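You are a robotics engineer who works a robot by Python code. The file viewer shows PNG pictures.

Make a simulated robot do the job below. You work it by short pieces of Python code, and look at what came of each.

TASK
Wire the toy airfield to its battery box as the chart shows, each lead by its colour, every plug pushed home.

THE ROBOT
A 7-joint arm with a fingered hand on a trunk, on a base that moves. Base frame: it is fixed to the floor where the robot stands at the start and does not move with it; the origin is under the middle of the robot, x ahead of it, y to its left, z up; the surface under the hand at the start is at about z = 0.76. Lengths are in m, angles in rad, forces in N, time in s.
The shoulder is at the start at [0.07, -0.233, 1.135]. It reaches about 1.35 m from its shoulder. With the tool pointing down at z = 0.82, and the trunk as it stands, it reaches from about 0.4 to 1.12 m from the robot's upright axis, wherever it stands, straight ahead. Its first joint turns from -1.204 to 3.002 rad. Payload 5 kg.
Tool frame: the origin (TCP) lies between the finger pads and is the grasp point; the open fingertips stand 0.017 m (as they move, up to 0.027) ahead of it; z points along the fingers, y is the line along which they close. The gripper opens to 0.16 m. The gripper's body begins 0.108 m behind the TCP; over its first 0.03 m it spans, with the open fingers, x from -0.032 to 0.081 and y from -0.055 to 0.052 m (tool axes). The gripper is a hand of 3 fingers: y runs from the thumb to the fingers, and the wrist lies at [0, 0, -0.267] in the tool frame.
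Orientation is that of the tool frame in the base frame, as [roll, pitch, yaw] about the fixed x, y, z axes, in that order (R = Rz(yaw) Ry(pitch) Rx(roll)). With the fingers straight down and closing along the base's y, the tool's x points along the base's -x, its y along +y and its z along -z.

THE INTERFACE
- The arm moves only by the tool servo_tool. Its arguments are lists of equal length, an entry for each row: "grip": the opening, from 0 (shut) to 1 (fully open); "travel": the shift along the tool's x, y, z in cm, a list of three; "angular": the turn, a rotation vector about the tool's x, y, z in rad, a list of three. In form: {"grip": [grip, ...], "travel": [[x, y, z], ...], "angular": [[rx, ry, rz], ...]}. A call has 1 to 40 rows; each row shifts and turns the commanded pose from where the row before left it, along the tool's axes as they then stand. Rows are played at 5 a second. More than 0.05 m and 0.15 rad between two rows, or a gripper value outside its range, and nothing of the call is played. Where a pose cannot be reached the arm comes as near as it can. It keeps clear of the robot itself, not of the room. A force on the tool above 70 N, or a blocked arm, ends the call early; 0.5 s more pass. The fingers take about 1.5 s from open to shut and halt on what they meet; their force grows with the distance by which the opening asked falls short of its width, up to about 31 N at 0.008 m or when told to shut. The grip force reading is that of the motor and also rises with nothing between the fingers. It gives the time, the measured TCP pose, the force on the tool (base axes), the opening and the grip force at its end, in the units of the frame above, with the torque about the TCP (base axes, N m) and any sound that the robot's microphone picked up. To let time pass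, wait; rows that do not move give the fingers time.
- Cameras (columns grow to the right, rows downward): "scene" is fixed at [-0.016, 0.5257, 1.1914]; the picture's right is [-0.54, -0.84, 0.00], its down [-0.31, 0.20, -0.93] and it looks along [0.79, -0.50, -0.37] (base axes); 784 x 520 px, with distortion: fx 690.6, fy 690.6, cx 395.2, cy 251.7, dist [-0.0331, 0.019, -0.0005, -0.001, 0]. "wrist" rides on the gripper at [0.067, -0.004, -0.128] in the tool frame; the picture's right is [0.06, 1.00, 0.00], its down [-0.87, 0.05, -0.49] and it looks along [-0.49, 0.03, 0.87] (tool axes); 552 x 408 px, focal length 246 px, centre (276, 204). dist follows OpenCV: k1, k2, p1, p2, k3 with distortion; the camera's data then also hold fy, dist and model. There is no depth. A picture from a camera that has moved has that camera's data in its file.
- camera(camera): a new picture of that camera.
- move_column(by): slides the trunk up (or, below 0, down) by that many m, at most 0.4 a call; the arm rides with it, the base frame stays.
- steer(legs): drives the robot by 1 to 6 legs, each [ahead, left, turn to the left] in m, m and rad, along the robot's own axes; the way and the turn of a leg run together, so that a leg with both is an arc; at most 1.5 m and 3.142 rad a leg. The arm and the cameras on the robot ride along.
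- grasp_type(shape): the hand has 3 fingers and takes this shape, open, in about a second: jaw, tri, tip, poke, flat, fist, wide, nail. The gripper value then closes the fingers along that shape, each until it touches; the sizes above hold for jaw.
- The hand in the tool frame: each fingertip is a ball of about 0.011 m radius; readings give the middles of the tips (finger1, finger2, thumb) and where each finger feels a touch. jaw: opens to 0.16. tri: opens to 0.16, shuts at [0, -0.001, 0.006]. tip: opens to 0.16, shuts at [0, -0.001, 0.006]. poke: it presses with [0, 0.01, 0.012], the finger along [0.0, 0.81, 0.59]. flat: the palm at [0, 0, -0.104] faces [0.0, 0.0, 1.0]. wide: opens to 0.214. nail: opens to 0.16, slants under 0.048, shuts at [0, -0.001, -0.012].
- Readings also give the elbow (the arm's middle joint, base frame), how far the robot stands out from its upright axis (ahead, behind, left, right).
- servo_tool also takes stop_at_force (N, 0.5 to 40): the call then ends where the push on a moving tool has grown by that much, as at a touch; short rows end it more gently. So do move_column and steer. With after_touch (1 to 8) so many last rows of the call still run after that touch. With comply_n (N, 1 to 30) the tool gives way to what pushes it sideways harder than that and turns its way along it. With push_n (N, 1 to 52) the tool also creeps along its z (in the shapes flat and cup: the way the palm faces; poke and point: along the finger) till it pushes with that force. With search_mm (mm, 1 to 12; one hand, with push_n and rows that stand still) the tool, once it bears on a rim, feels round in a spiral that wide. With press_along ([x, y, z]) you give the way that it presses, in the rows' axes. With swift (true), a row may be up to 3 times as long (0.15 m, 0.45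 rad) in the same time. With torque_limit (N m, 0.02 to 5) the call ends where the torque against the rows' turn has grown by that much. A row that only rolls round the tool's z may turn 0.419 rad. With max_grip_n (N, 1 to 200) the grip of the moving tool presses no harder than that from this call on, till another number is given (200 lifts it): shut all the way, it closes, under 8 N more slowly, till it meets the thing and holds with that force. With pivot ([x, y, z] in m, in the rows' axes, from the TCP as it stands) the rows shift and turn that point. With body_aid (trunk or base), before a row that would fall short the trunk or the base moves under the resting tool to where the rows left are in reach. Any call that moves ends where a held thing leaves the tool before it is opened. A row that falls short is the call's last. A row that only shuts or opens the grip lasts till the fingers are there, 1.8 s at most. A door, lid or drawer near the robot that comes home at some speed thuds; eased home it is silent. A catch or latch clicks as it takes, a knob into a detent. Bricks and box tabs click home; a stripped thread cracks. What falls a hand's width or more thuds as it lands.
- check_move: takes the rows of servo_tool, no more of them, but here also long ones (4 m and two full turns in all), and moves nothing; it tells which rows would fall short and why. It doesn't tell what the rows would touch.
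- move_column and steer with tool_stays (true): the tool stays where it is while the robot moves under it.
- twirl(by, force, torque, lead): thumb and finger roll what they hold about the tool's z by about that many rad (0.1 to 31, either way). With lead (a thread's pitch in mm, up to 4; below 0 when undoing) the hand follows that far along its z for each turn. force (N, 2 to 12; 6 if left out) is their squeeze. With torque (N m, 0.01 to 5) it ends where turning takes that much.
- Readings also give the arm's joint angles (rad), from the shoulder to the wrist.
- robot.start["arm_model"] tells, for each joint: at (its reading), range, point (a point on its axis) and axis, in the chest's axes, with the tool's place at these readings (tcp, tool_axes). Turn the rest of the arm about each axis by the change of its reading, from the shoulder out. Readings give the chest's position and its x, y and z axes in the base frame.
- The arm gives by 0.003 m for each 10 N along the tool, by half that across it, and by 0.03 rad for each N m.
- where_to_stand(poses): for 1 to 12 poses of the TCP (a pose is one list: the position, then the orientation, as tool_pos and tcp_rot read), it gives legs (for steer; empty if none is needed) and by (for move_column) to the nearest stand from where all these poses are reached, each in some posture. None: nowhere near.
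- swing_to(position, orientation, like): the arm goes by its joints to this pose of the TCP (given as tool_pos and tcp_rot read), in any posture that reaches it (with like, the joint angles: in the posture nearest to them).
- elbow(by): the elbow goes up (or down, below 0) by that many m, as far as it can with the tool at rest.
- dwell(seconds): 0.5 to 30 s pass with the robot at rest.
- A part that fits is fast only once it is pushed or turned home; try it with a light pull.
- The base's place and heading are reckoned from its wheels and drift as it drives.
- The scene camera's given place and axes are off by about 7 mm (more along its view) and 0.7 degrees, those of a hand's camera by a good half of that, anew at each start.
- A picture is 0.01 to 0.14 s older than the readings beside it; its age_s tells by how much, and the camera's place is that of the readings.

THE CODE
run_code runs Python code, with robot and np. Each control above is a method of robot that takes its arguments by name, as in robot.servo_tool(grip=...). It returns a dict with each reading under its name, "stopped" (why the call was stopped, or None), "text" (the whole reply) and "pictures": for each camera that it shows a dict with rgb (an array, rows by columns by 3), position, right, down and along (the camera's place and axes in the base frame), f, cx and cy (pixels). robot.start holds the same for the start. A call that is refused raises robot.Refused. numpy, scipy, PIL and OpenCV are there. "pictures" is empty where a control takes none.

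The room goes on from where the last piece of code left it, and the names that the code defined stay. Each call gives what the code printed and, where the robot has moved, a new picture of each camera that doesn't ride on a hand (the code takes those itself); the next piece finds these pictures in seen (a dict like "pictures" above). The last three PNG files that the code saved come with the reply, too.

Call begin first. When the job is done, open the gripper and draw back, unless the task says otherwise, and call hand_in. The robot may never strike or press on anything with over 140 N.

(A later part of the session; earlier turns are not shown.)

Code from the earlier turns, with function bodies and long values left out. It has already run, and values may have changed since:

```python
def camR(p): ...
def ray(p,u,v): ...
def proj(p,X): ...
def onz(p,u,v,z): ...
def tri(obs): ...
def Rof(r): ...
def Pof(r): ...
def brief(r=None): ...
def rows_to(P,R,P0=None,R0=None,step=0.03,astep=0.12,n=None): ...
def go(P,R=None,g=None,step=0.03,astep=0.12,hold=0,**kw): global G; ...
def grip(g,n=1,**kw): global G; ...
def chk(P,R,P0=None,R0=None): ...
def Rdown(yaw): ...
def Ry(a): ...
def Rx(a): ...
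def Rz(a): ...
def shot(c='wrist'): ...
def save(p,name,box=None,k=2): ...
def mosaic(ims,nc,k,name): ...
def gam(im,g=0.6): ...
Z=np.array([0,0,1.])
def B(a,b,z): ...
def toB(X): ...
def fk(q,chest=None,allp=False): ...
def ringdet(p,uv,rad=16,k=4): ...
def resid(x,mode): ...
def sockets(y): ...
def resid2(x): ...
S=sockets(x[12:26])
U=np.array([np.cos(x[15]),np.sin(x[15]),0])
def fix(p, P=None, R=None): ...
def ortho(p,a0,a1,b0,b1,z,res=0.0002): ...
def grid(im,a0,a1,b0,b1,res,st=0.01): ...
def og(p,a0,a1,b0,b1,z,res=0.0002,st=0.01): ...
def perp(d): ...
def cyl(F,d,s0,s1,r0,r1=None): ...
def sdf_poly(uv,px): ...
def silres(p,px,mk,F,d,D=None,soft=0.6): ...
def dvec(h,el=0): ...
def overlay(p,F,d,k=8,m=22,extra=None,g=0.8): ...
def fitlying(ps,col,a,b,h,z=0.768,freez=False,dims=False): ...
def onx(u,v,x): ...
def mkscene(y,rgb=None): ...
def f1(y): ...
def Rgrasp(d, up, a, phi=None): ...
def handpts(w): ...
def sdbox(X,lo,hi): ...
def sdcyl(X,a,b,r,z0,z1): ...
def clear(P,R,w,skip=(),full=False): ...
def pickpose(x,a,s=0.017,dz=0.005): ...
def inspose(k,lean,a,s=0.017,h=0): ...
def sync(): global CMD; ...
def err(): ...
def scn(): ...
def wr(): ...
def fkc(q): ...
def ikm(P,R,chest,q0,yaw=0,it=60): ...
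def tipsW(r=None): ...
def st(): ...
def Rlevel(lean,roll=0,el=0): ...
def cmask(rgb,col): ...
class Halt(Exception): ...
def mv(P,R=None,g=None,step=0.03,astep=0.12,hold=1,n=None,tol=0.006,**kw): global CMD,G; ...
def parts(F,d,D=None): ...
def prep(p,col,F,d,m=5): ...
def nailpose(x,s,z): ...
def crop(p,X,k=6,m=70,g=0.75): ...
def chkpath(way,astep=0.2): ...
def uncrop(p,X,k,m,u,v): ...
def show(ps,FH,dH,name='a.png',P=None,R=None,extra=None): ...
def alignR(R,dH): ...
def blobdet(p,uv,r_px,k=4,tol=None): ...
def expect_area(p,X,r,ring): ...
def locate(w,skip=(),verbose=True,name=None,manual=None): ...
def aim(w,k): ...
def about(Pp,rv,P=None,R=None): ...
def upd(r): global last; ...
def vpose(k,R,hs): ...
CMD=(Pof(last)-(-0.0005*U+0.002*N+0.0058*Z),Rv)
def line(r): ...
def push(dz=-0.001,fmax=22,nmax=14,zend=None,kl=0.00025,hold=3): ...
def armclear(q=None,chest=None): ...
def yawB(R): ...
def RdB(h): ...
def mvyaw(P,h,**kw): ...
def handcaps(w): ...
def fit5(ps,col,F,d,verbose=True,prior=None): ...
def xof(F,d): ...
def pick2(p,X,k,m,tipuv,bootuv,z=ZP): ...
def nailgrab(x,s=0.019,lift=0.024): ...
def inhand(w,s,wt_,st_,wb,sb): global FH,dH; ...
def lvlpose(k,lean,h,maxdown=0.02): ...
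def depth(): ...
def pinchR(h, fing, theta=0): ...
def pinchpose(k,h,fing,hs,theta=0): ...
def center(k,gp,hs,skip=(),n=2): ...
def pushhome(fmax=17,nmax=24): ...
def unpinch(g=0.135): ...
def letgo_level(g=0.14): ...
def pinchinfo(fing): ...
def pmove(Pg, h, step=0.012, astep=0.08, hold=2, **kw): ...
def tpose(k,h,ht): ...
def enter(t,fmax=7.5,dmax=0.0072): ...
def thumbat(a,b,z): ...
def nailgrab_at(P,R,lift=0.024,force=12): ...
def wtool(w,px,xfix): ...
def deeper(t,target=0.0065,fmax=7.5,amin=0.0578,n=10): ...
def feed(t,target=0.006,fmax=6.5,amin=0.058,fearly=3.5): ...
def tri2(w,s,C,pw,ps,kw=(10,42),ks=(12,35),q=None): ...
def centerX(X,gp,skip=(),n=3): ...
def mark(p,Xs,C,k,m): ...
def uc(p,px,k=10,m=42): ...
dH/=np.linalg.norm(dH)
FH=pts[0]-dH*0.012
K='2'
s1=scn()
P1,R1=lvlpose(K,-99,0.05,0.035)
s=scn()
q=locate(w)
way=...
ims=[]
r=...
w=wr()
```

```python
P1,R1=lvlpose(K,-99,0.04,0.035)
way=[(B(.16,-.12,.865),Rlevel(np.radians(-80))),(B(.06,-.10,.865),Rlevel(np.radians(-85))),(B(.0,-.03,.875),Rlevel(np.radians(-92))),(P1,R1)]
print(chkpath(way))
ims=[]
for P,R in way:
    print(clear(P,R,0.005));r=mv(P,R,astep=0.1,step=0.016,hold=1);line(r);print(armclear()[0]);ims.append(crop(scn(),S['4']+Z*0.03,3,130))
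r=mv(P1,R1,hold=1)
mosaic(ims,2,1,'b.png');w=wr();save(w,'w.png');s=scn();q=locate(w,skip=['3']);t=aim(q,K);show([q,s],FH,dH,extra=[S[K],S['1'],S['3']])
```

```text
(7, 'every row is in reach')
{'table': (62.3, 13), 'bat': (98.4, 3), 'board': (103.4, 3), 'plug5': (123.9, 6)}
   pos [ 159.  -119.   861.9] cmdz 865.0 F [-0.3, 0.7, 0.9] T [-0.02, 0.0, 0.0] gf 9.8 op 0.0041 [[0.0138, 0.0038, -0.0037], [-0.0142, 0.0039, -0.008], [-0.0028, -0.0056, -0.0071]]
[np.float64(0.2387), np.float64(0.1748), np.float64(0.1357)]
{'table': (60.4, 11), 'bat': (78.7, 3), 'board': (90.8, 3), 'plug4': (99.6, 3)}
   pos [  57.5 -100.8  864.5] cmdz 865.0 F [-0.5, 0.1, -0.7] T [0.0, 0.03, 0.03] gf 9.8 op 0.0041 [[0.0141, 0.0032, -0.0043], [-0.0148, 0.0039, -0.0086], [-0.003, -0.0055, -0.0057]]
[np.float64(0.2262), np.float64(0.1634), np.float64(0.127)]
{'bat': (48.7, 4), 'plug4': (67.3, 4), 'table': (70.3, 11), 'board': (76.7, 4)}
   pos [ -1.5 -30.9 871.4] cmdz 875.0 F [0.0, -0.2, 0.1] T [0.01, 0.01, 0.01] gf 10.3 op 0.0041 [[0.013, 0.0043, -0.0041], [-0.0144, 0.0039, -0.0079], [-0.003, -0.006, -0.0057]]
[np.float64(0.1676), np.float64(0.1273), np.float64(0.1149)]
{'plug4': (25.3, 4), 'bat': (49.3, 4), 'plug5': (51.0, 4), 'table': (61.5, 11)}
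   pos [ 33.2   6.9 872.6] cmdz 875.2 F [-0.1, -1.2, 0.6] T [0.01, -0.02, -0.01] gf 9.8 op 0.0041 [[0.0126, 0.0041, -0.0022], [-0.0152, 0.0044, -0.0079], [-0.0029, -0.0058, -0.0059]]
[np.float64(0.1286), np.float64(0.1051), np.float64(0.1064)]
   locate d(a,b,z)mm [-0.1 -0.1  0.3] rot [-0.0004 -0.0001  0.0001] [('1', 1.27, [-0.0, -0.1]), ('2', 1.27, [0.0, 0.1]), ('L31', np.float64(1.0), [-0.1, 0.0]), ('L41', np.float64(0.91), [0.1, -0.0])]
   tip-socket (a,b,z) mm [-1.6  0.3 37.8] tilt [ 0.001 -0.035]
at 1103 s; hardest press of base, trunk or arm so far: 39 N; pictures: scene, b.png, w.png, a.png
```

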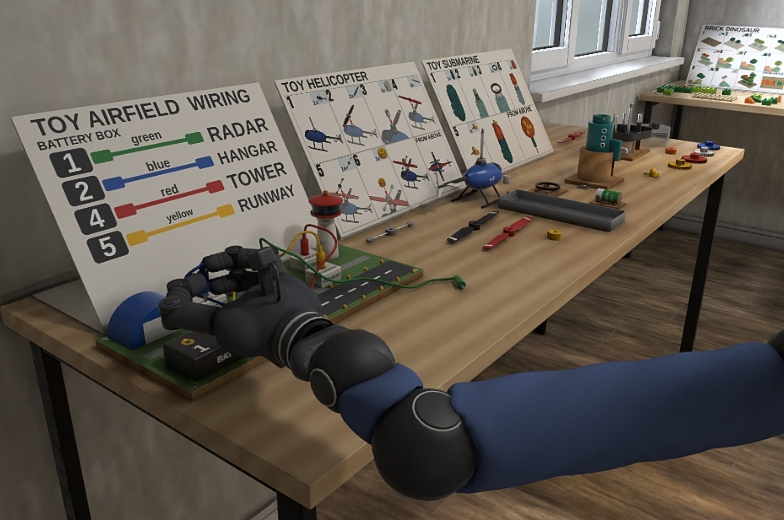

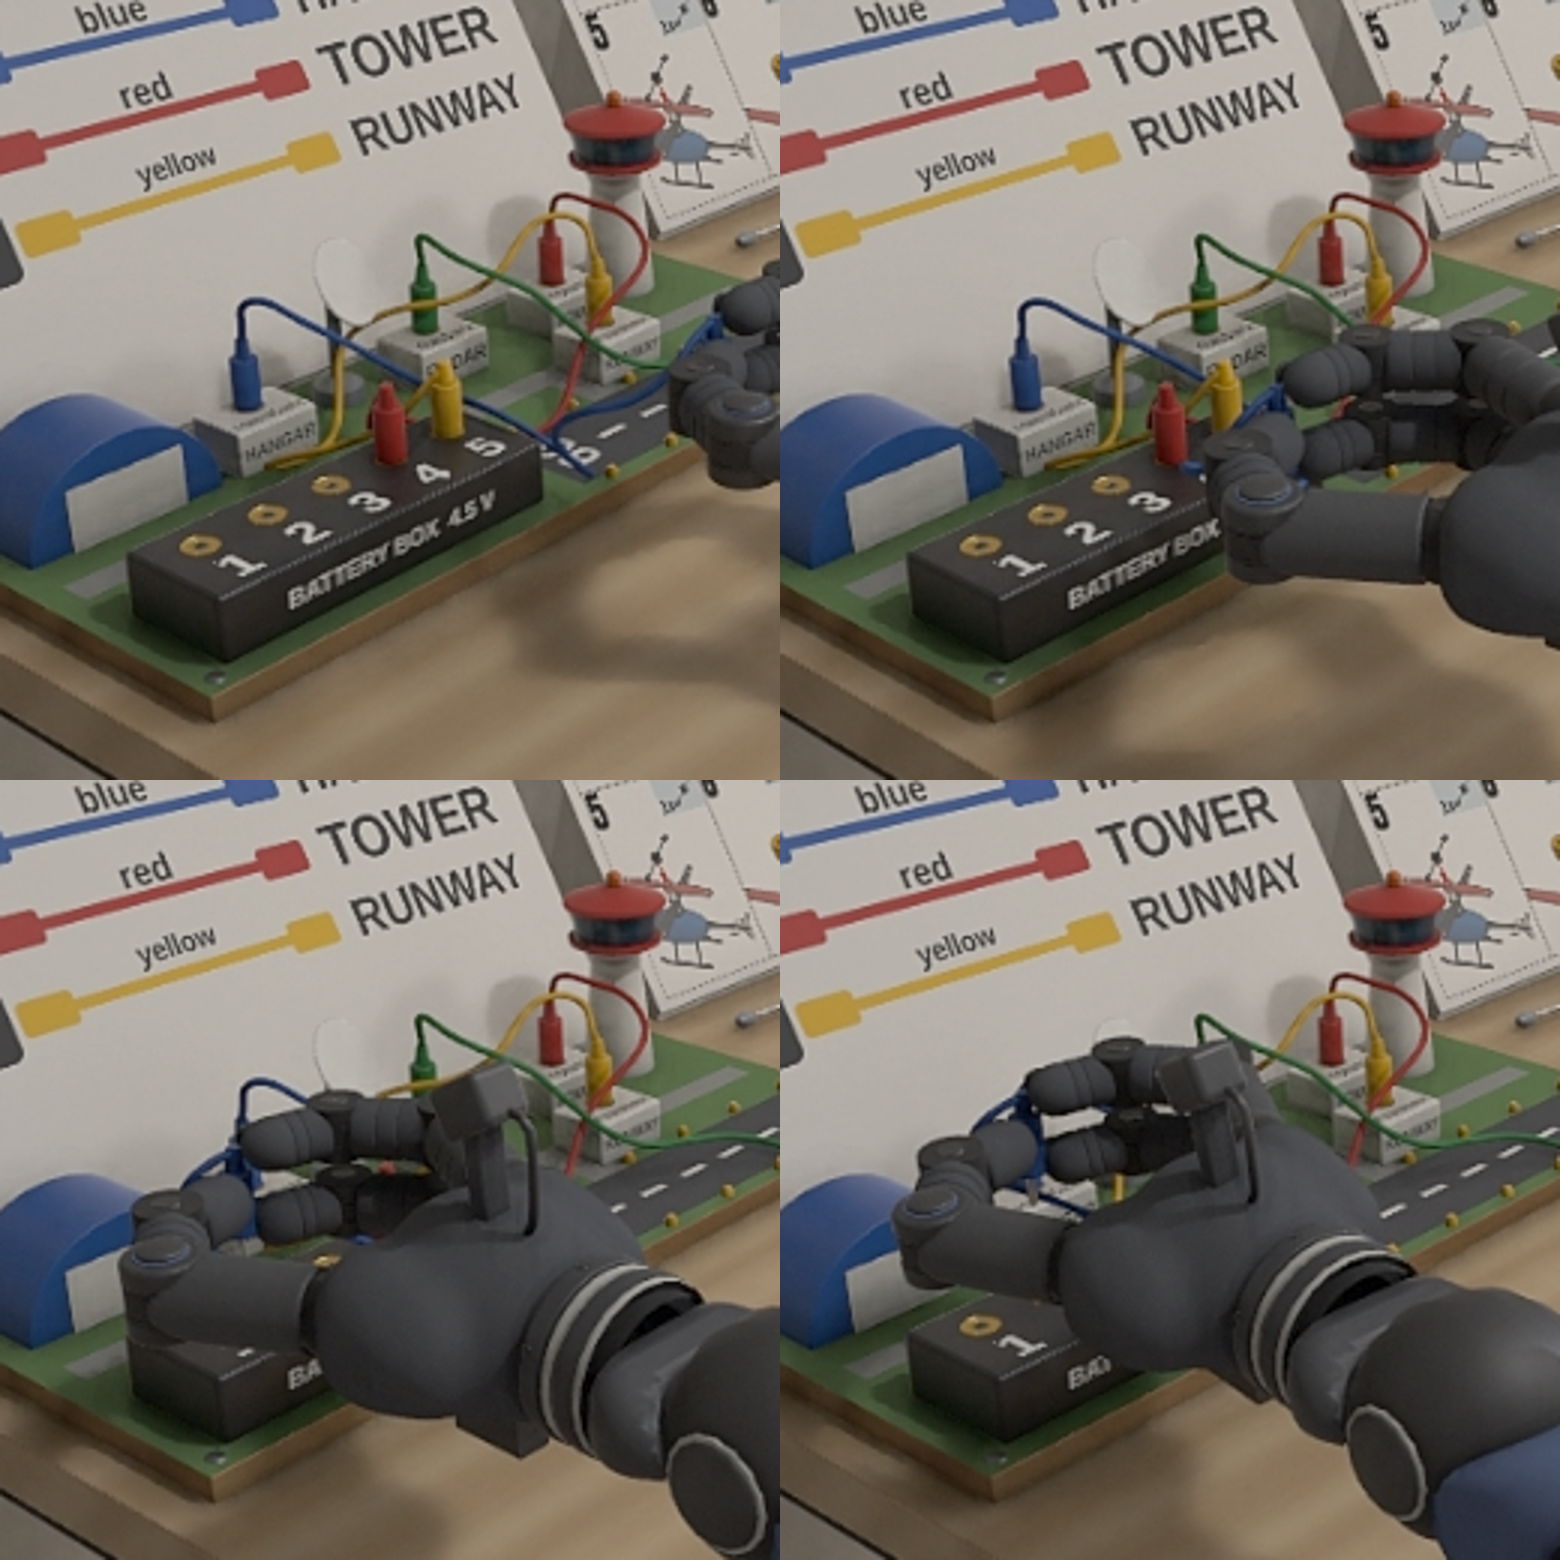

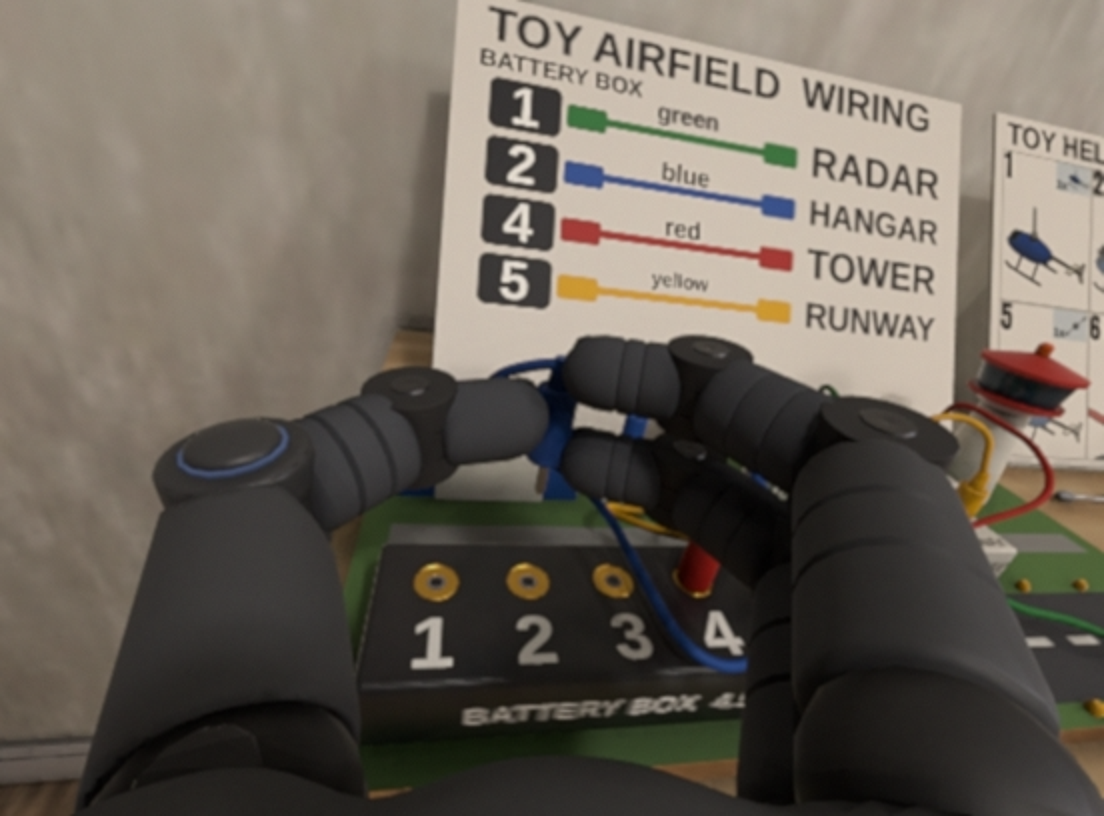

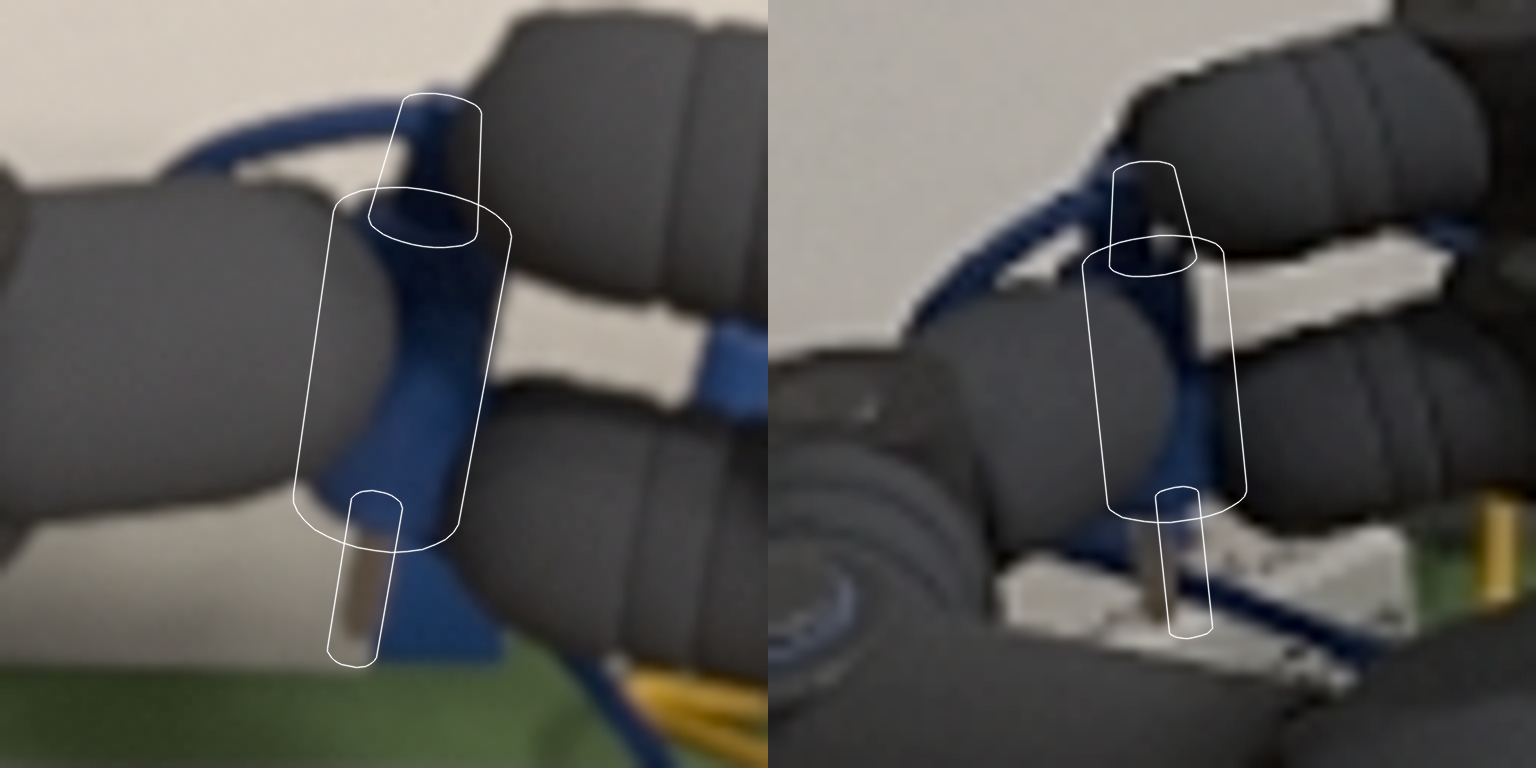

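```python
tt=np.array([-0.0302,-0.0036,-0.0070]);bt=np.array([0.0137,-0.0002,-0.0047])
dH=(tt-bt)/np.linalg.norm(tt-bt);FH=tt-dH*0.012;print(dH,FH)
P1,R1=lvlpose(K,-99,0.02,0.03)
r=mv(P1,R1,step=0.008,hold=0,stop_at_force=4);line(r)
P1,R1=lvlpose(K,-99,0.007,0.03)
r=mv(P1,R1,step=0.003,hold=3,stop_at_force=4);line(r);print(armclear())
w=wr();s=scn();q=locate(w,skip=['3']);t=aim(q,K);show([q,s],FH,dH,extra=[S[K],S['1'],S['3']]);save(w,'w.png')
```

```text
[-0.9957 -0.0771 -0.0522] [-0.0183 -0.0027 -0.0064]
   pos [ 33.5   5.2 851.7] cmdz 855.0 F [0.0, 0.2, -0.4] T [-0.01, -0.02, -0.02] gf 10.0 op 0.0041 [[0.0133, 0.0035, -0.0023], [-0.0156, 0.0036, -0.0082], [-0.0031, -0.0055, -0.0056]]
   pos [ 33.9   6.7 839.7] cmdz 842.0 F [0.24, 0.27, -0.18] T [0.02, 0.01, -0.02] gf 10.1 op 0.0041 [[0.014, 0.0032, -0.0036], [-0.0145, 0.0041, -0.0078], [-0.003, -0.006, -0.0062]]
([np.float64(0.1148), np.float64(0.0744), np.float64(0.0736)], array([-0.019, -0.349,  0.807]), array([-0.008, -0.26 ,  0.833]))
   locate d(a,b,z)mm [0.4 0.2 1. ] rot [-0.0003 -0.001   0.0019] [('1', 1.19, [-0.0, 0.1]), ('2', 1.18, [0.0, -0.2]), ('L10', np.float64(1.12), [0.4, -0.1]), ('L21', np.float64(1.09), [-0.2, 0.1]), ('L31', np.float64(0.8), [-0.3, 0.5])]
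   tip-socket (a,b,z) mm [-0.6  1.   5.2] tilt [ 0.005 -0.023]
at 1107 s; hardest press of base, trunk or arm so far: 39 N; pictures: scene, a.png, w.png
```

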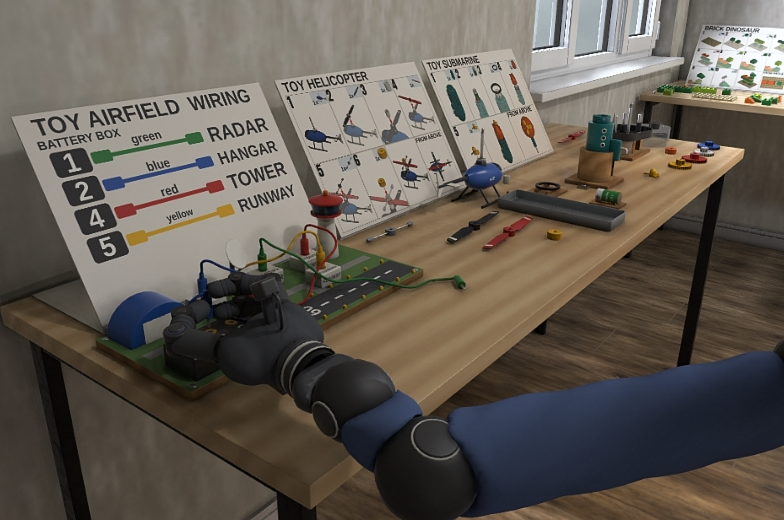

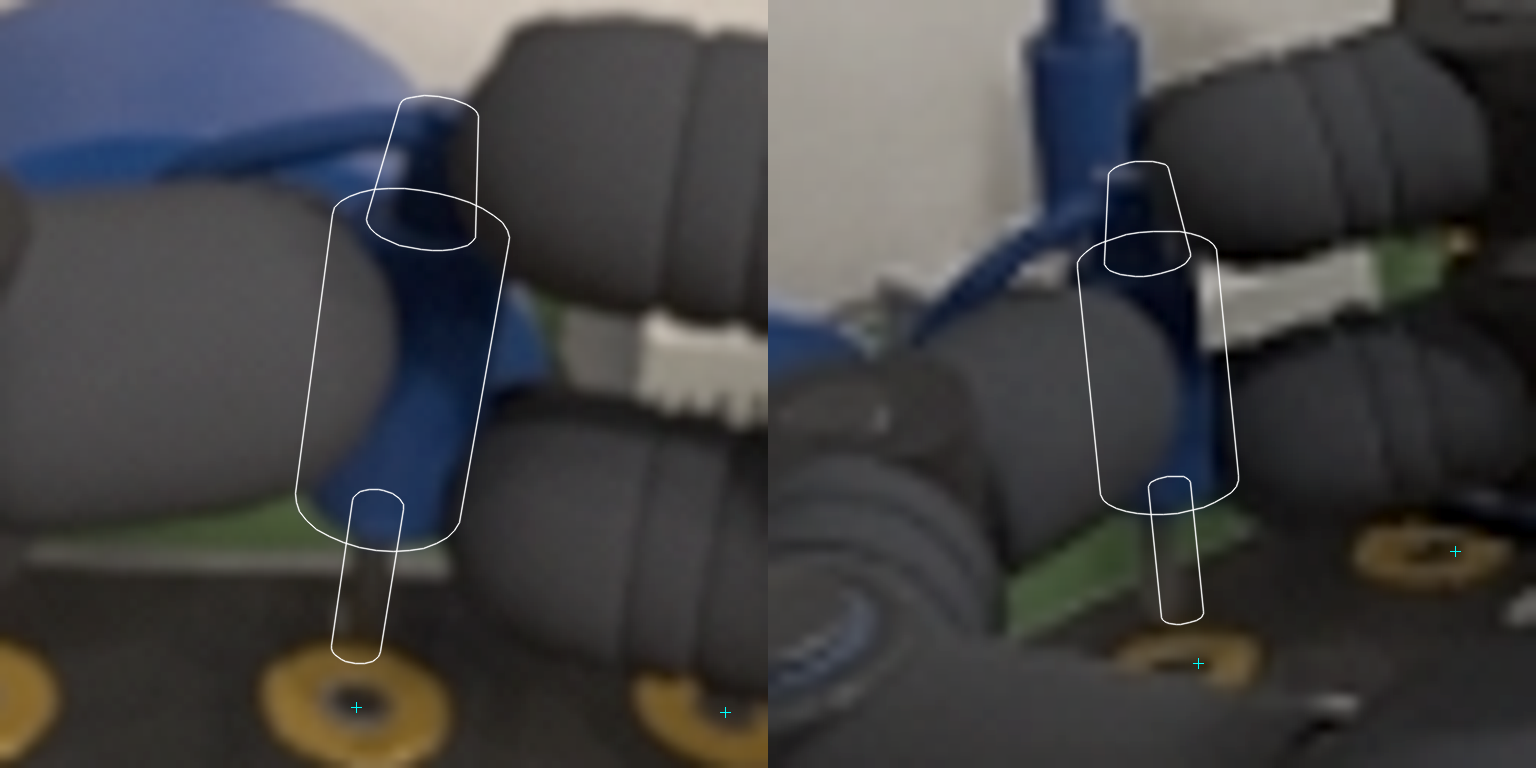

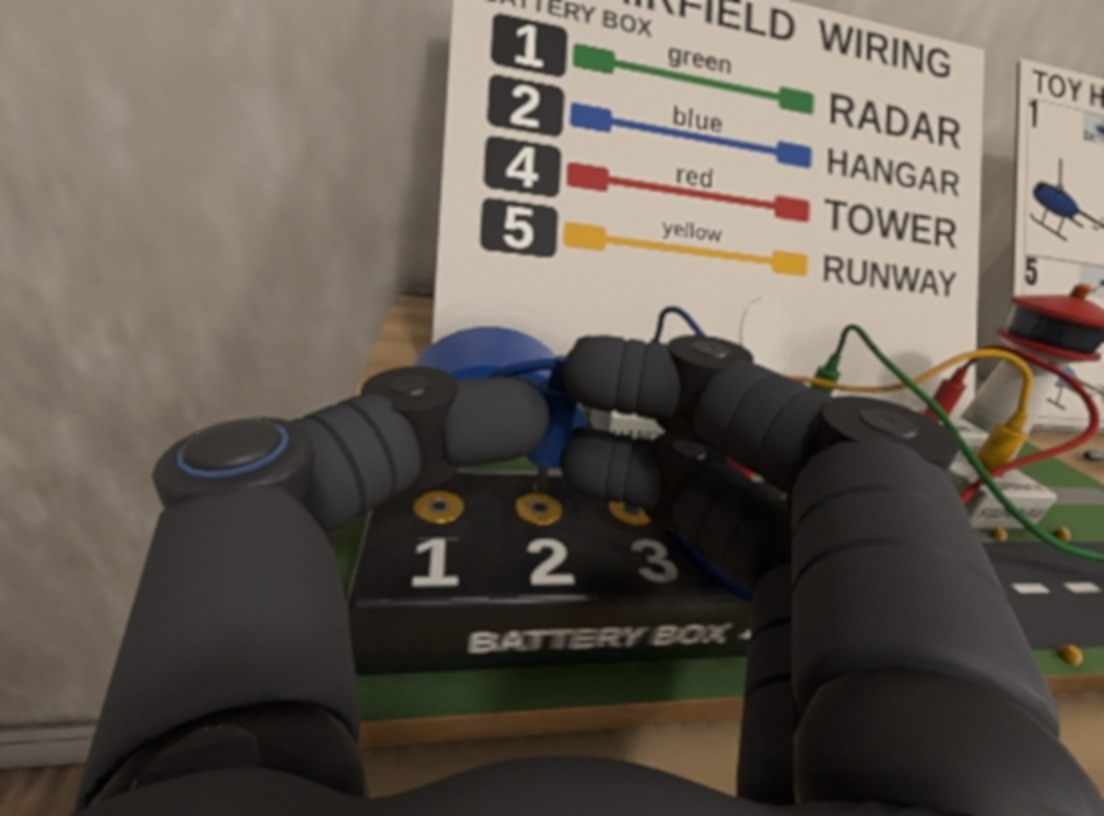

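```python
import inspect
print(K,t,CMD[0])
mv(CMD[0]-t+Z*0.0025,step=0.002,hold=3)
w=wr(); q=locate(w,skip=['3']); t=aim(q,K); print(t)
s=scn()
show([q,s],FH,dH)
```

```text
2 [0.0008 0.0009 0.0052] [0.7229 0.3232 0.842 ]
   locate d(a,b,z)mm [0.3 1.2 1.1] rot [-0.0005 -0.0009  0.0034] [('1', 1.13, [-0.1, -0.2]), ('2', 1.18, [0.1, 0.1]), ('L10', np.float64(1.11), [0.2, -0.2]), ('L21', np.float64(1.1), [-0.1, 0.1]), ('L31', np.float64(0.65), [-0.2, 0.8])]
   tip-socket (a,b,z) mm [ 0.1 -0.5  2.5] tilt [ 0.004 -0.022]
[-0.0004 -0.0003  0.0025]
at 1108 s; hardest press of base, trunk or arm so far: 39 N; pictures: scene, a.png
```

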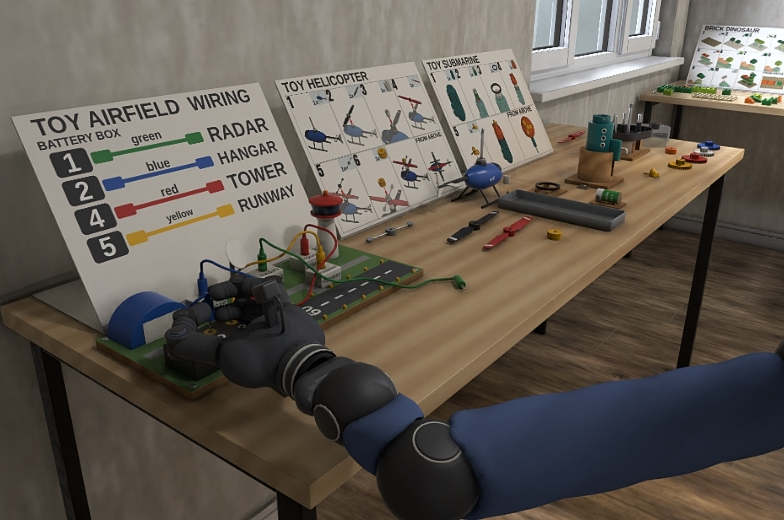

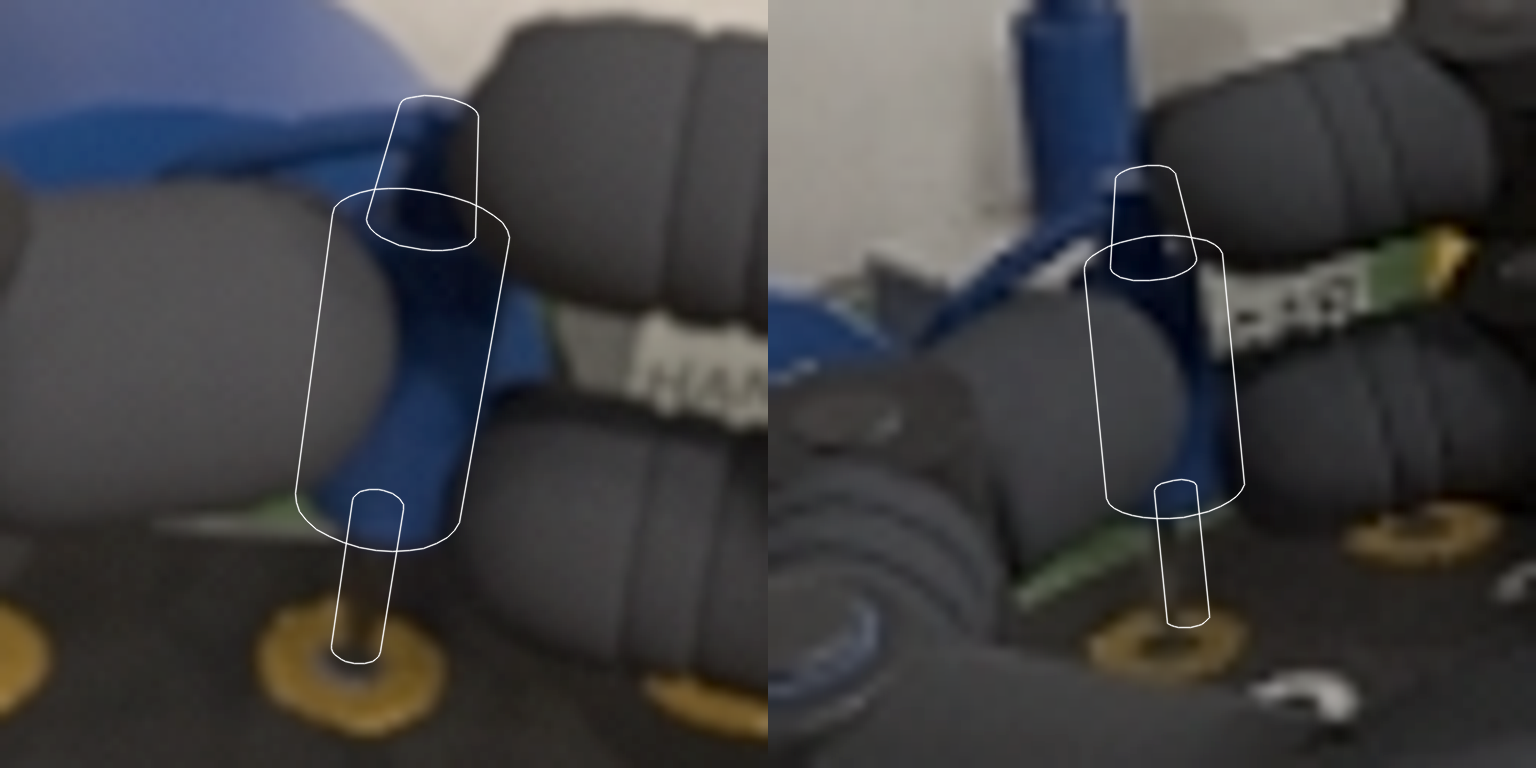

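```python
feed(t,0.006,fmax=6.5)
w=wr(); s=scn()
show([w,s],FH,dH)
print(armclear())
```

```text
depth -1.6 F [-0.03, -0.13, 0.24] gf 9.8 arm 0.0715
   depth -0.5 F [0.22, 0.0, 0.18] gf 10.0 arm 0.0706
   depth 0.5 F [0.32, -0.08, 0.02] gf 10.1 arm 0.0683
   depth 1.5 F [0.15, -0.09, -0.03] gf 10.1 arm 0.0678
   depth 2.5 F [-0.02, 0.07, 0.04] gf 10.2 arm 0.0674
   depth 3.1 F [0.11, -0.02, 1.11] gf 9.5 arm 0.0666
   depth 3.7 F [-0.03, -0.01, 2.04] gf 10.5 arm 0.066
   depth 4.5 F [-0.02, 0.37, 2.71] gf 9.7 arm 0.066
   depth 5.5 F [-0.12, 0.14, 2.65] gf 10.2 arm 0.0641
   depth 6.4 F [0.28, 0.54, 2.95] gf 10.4 arm 0.0633
([np.float64(0.1115), np.float64(0.0633), np.float64(0.062)], array([-0.019, -0.35 ,  0.797]), array([-0.007, -0.26 ,  0.821]))
at 1118 s; hardest press of base, trunk or arm so far: 39 N; pictures: scene, a.png
```

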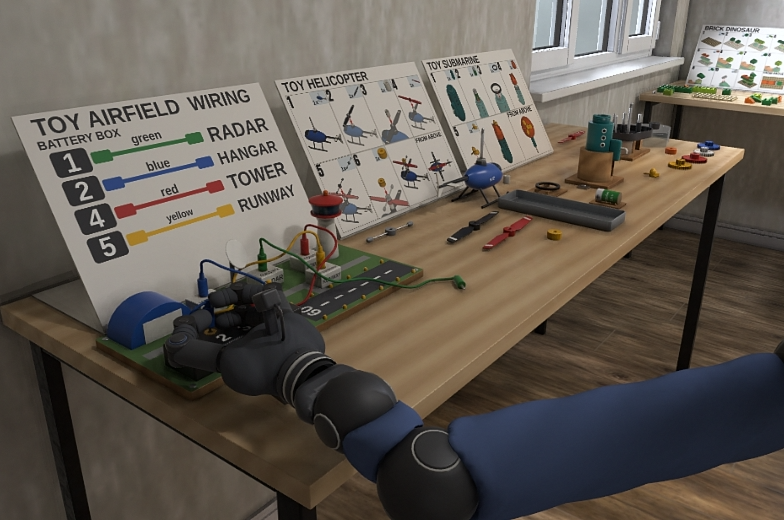

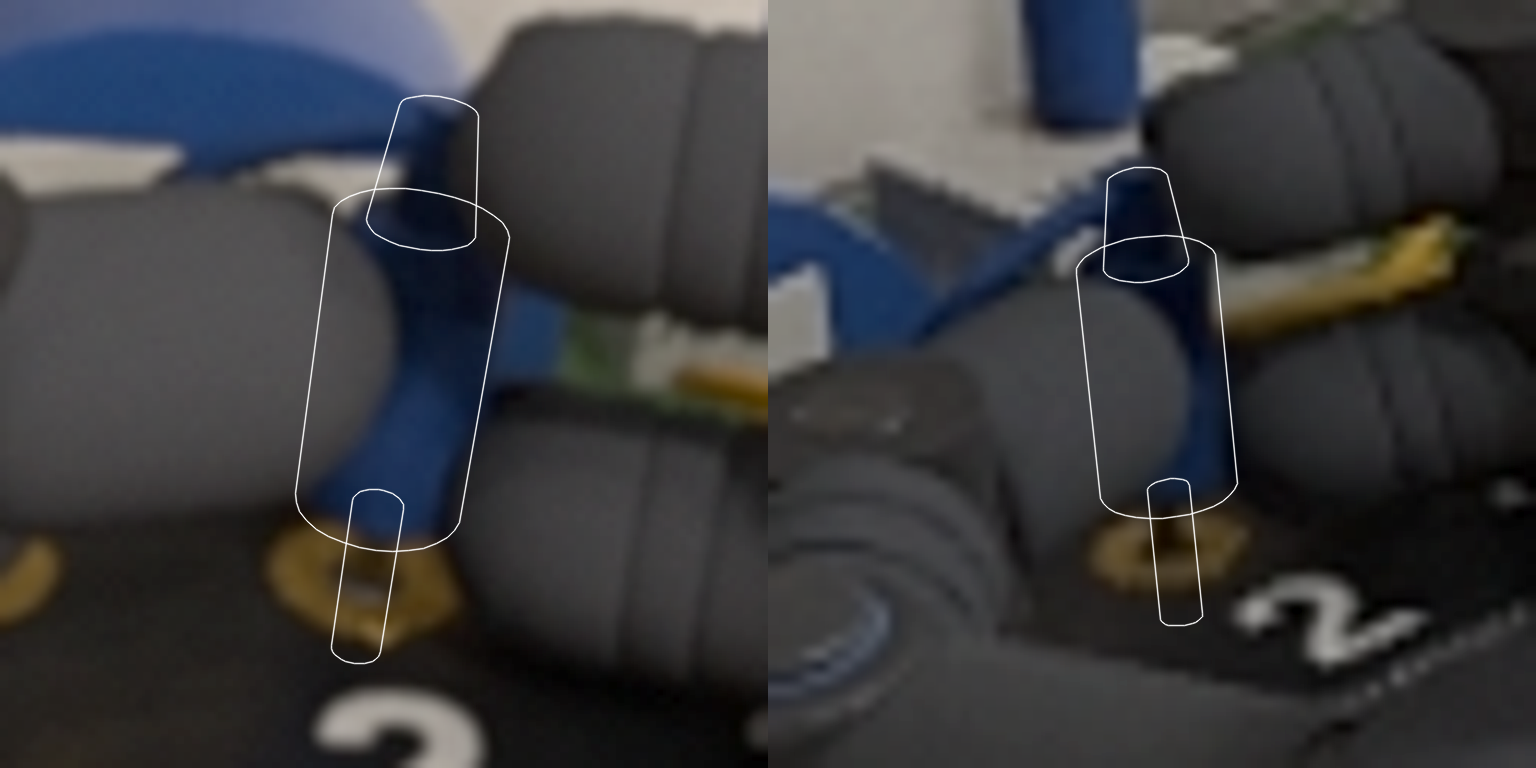

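```python
mv(CMD[0]+Z*0.001,step=0.002,hold=2)
grip(0.135,3)
w=wr(); s=scn()
mosaic([crop(w,S['2']+Z*0.02),crop(s,S['2']+Z*0.02,12,35)],2,1,'a.png')
print(st())
```

```text
t 1119.8 pos [0.7216, 0.3236, 0.828] rot [1.232, -1.477, 2.119] F [-0.9, 0.0, 0.7] T [0.02, -0.02, 0.0] open 0.0216 gf 0.1 stop None
   tips [[0.0142, 0.0202, -0.0109], [-0.0149, 0.0205, -0.0111], [0.0003, -0.0226, -0.0129]] q [0.309, -0.065, -1.309, 1.452, 1.082, -0.229, 1.592] {'mean force': [0.03, 0.25, 0.35], "joints allow a turn about the tool's z of": [0.524, -4.712], 'hardest press of base, trunk or arm so far': '39 N'}
   tipsB [[0.0503, -0.0093, 0.8436], [0.0532, -0.0091, 0.8146], [0.0091, -0.0046, 0.8259]]
None
at 1120 s; hardest press of base, trunk or arm so far: 39 N; pictures: scene, a.png
```

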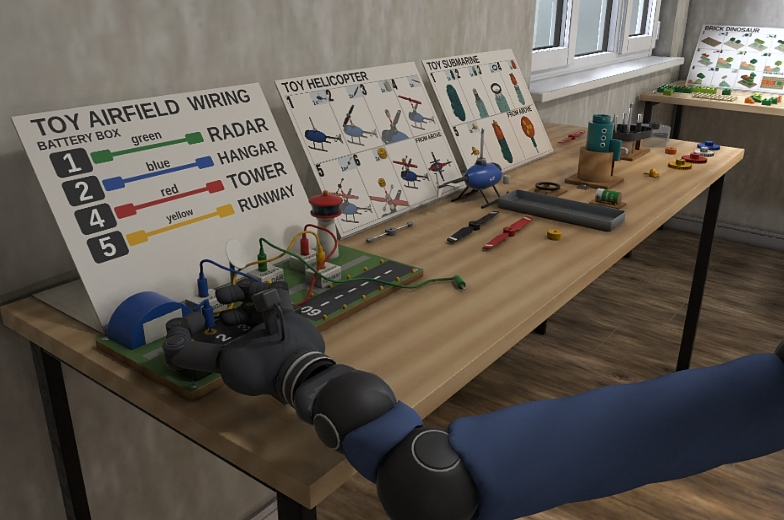

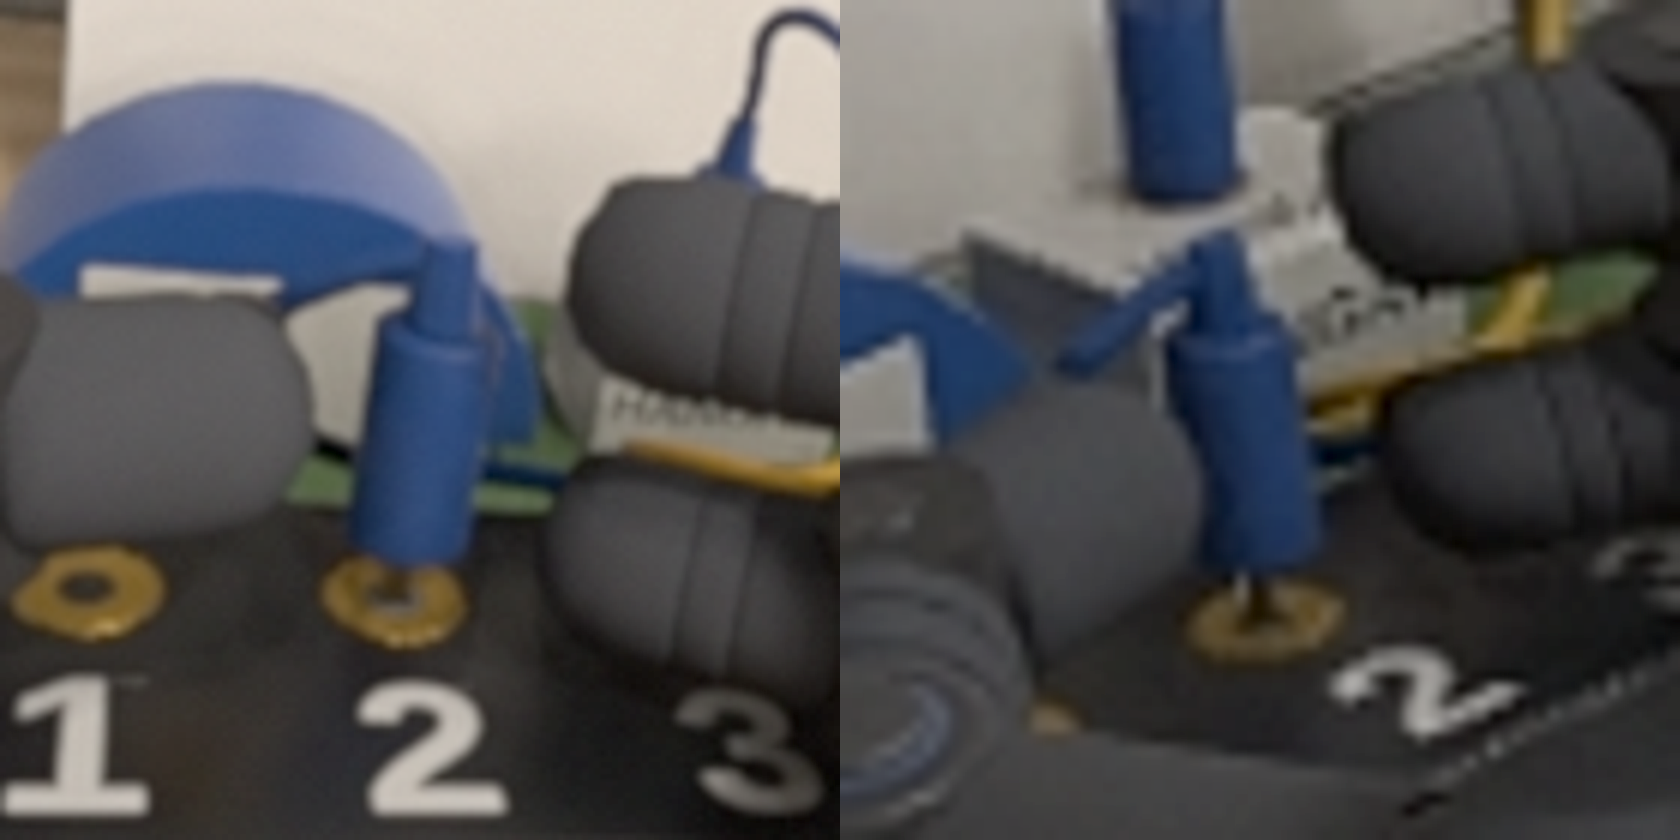

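```python
P,R=CMD[0].copy(),CMD[1].copy()
mv(P-R[:,2]*0.028+Z*0.008,step=0.005,hold=2,stop_at_force=4)
print(armclear())
mv(CMD[0]+Z*0.035,step=0.008,hold=2,stop_at_force=4)
w=wr(); s=scn()
mosaic([crop(w,S['2']+Z*0.02),crop(s,S['2']+Z*0.02,12,35)],2,1,'a.png')
st()
```

```text
([np.float64(0.1408), np.float64(0.0821), np.float64(0.0713)], array([-0.024, -0.378,  0.805]), array([-0.012, -0.288,  0.83 ]))
t 1123.6 pos [0.6949, 0.3169, 0.8707] rot [1.231, -1.479, 2.118] F [0.4, 1.4, 0.0] T [0.02, 0.03, -0.01] open 0.0216 gf 0.0 stop None
   tips [[0.0142, 0.0202, -0.0109], [-0.0149, 0.0205, -0.0111], [0.0003, -0.0226, -0.0129]] q [0.293, -0.049, -1.323, 1.578, 1.121, -0.267, 1.489] {'mean force': [0.64, -0.02, 0.15], "joints allow a turn about the tool's z of": [0.873, -4.538], 'hardest press of base, trunk or arm so far': '39 N'}
   tipsB [[0.0471, -0.0367, 0.8863], [0.05, -0.0365, 0.8573], [0.0059, -0.0318, 0.8687]]
at 1124 s; hardest press of base, trunk or arm so far: 39 N; pictures: scene, a.png
```

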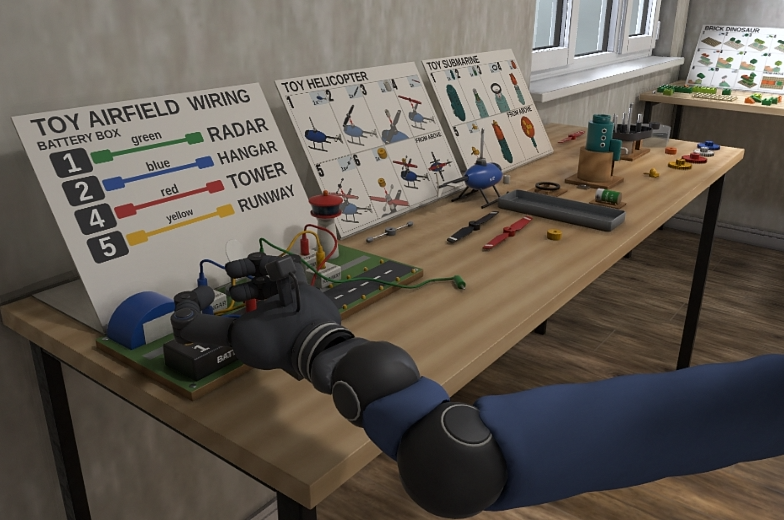

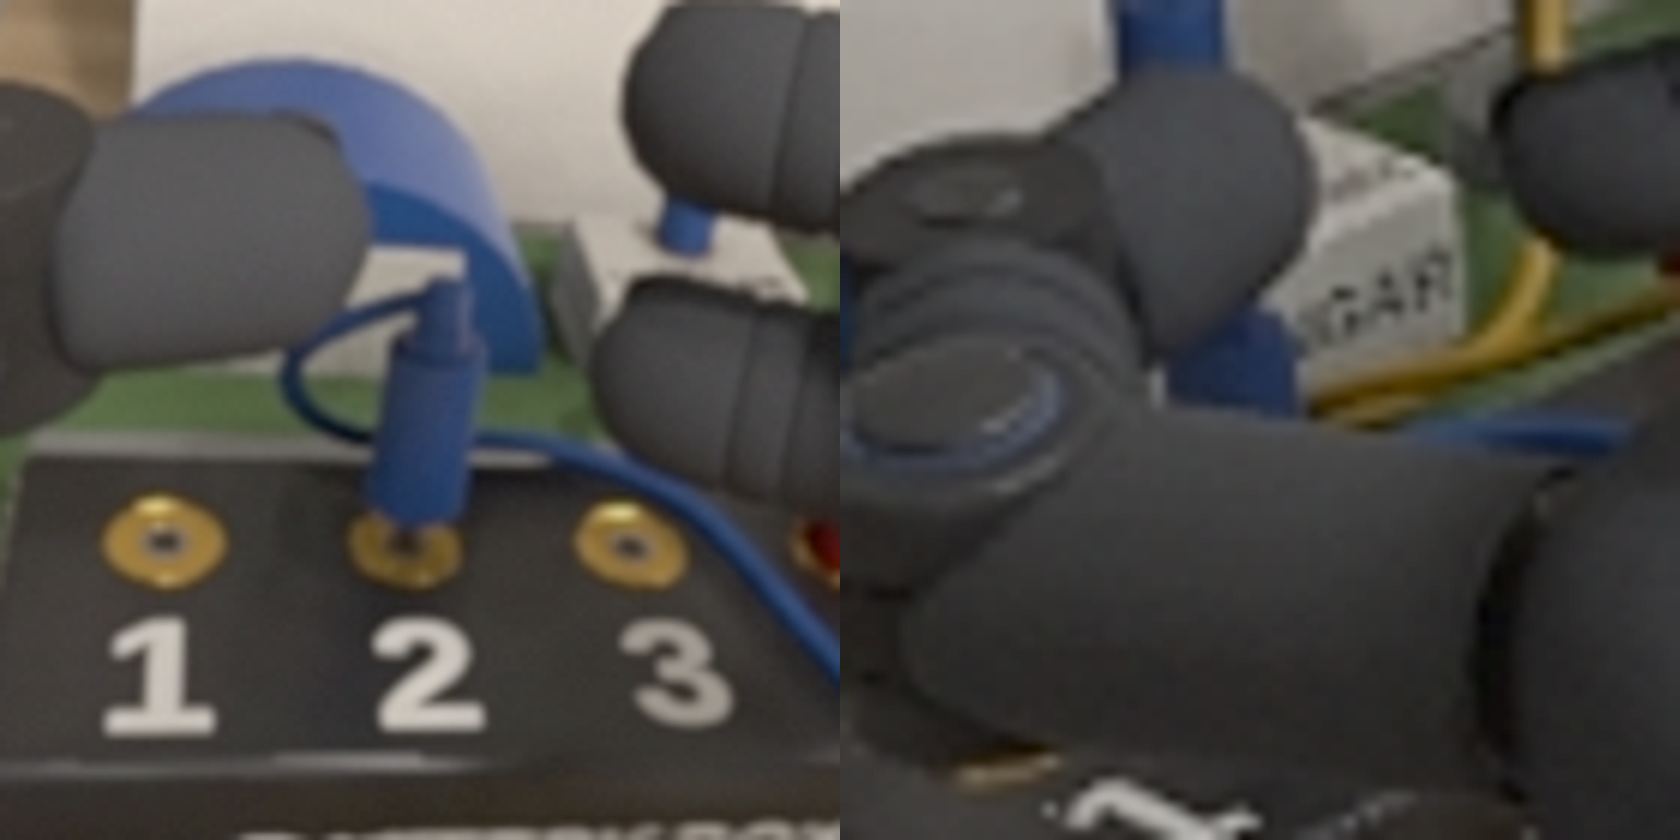

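```python
mv(B(.05,-.05,.92),Rlevel(np.radians(-88)),step=0.015,astep=0.08,hold=1)
mv(B(.12,-.08,.96),Rlevel(np.radians(-70)),step=0.02,astep=0.1,hold=1)
mv(B(.12,-.08,.97),RdB(-np.pi+0.5),astep=0.1,hold=2)
upd(robot.grasp_type(shape='tip'));MODE='tip';G=1.0;grip(0.13,2)
w=wr(); s=scn()
mosaic([crop(w,S['2']+Z*0.02),crop(s,S['2']+Z*0.02,8,52)],2,1,'a.png')
st()
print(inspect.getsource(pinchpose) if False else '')
```

```text
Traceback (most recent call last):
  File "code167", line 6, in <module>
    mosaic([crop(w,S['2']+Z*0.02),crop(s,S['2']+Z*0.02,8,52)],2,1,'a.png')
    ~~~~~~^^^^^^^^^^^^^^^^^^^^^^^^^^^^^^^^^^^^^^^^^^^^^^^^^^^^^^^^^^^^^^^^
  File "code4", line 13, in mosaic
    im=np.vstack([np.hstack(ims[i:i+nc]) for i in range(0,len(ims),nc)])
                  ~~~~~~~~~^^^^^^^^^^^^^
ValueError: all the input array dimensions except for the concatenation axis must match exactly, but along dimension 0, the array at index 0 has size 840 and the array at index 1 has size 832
at 1136 s; hardest press of base, trunk or arm so far: 39 N; pictures: scene
```

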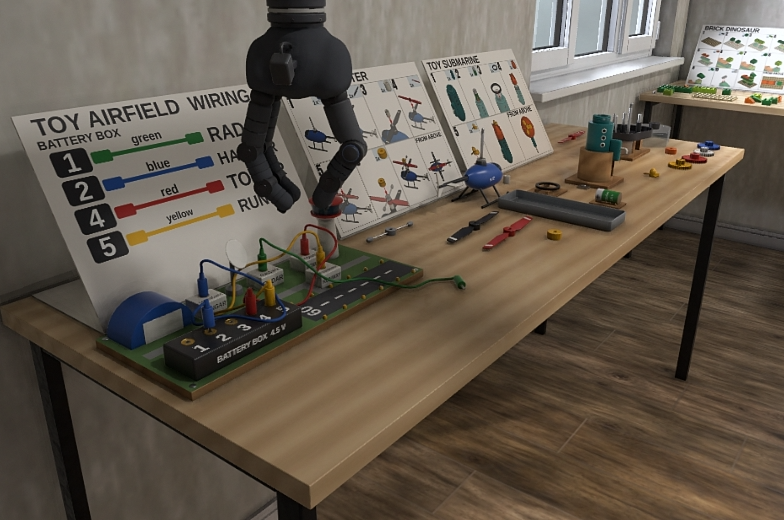

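```python
mv(B(.05,-.03,.92),RdB(-np.pi+0.5),step=0.02,hold=2)
w=wr(); s=scn()
mosaic([crop(w,S['2']+Z*0.02),crop(s,S['2']+Z*0.02,12,35)],2,1,'a.png')
save(w['rgb'],'b.png') if False else None
from PIL import Image
Image.fromarray(w['rgb']).resize((1104,816),Image.LANCZOS).save('b.png')
st()
```

```text
t 1138.6 pos [0.6949, 0.2964, 0.9184] rot [-3.14, 0.006, 2.431] F [-0.3, -0.1, 0.0] T [0.0, 0.02, 0.0] open 0.0201 gf 0.0 stop None
   tips [[0.015, 0.0207, 0.0065], [-0.015, 0.0212, 0.0064], [-0.0005, -0.0234, 0.0053]] q [1.735, -0.18, -1.944, 1.417, -1.201, 0.211, 2.318] {'mean force': [-0.05, -0.03, 0.06], "joints allow a turn about the tool's z of": [0.698, -5.585], 'hardest press of base, trunk or arm so far': '39 N'}
   tipsB [[0.0263, -0.0188, 0.9118], [0.0524, -0.004, 0.9121], [0.061, -0.0501, 0.9131]]
at 1139 s; hardest press of base, trunk or arm so far: 39 N; pictures: scene, a.png, b.png
```

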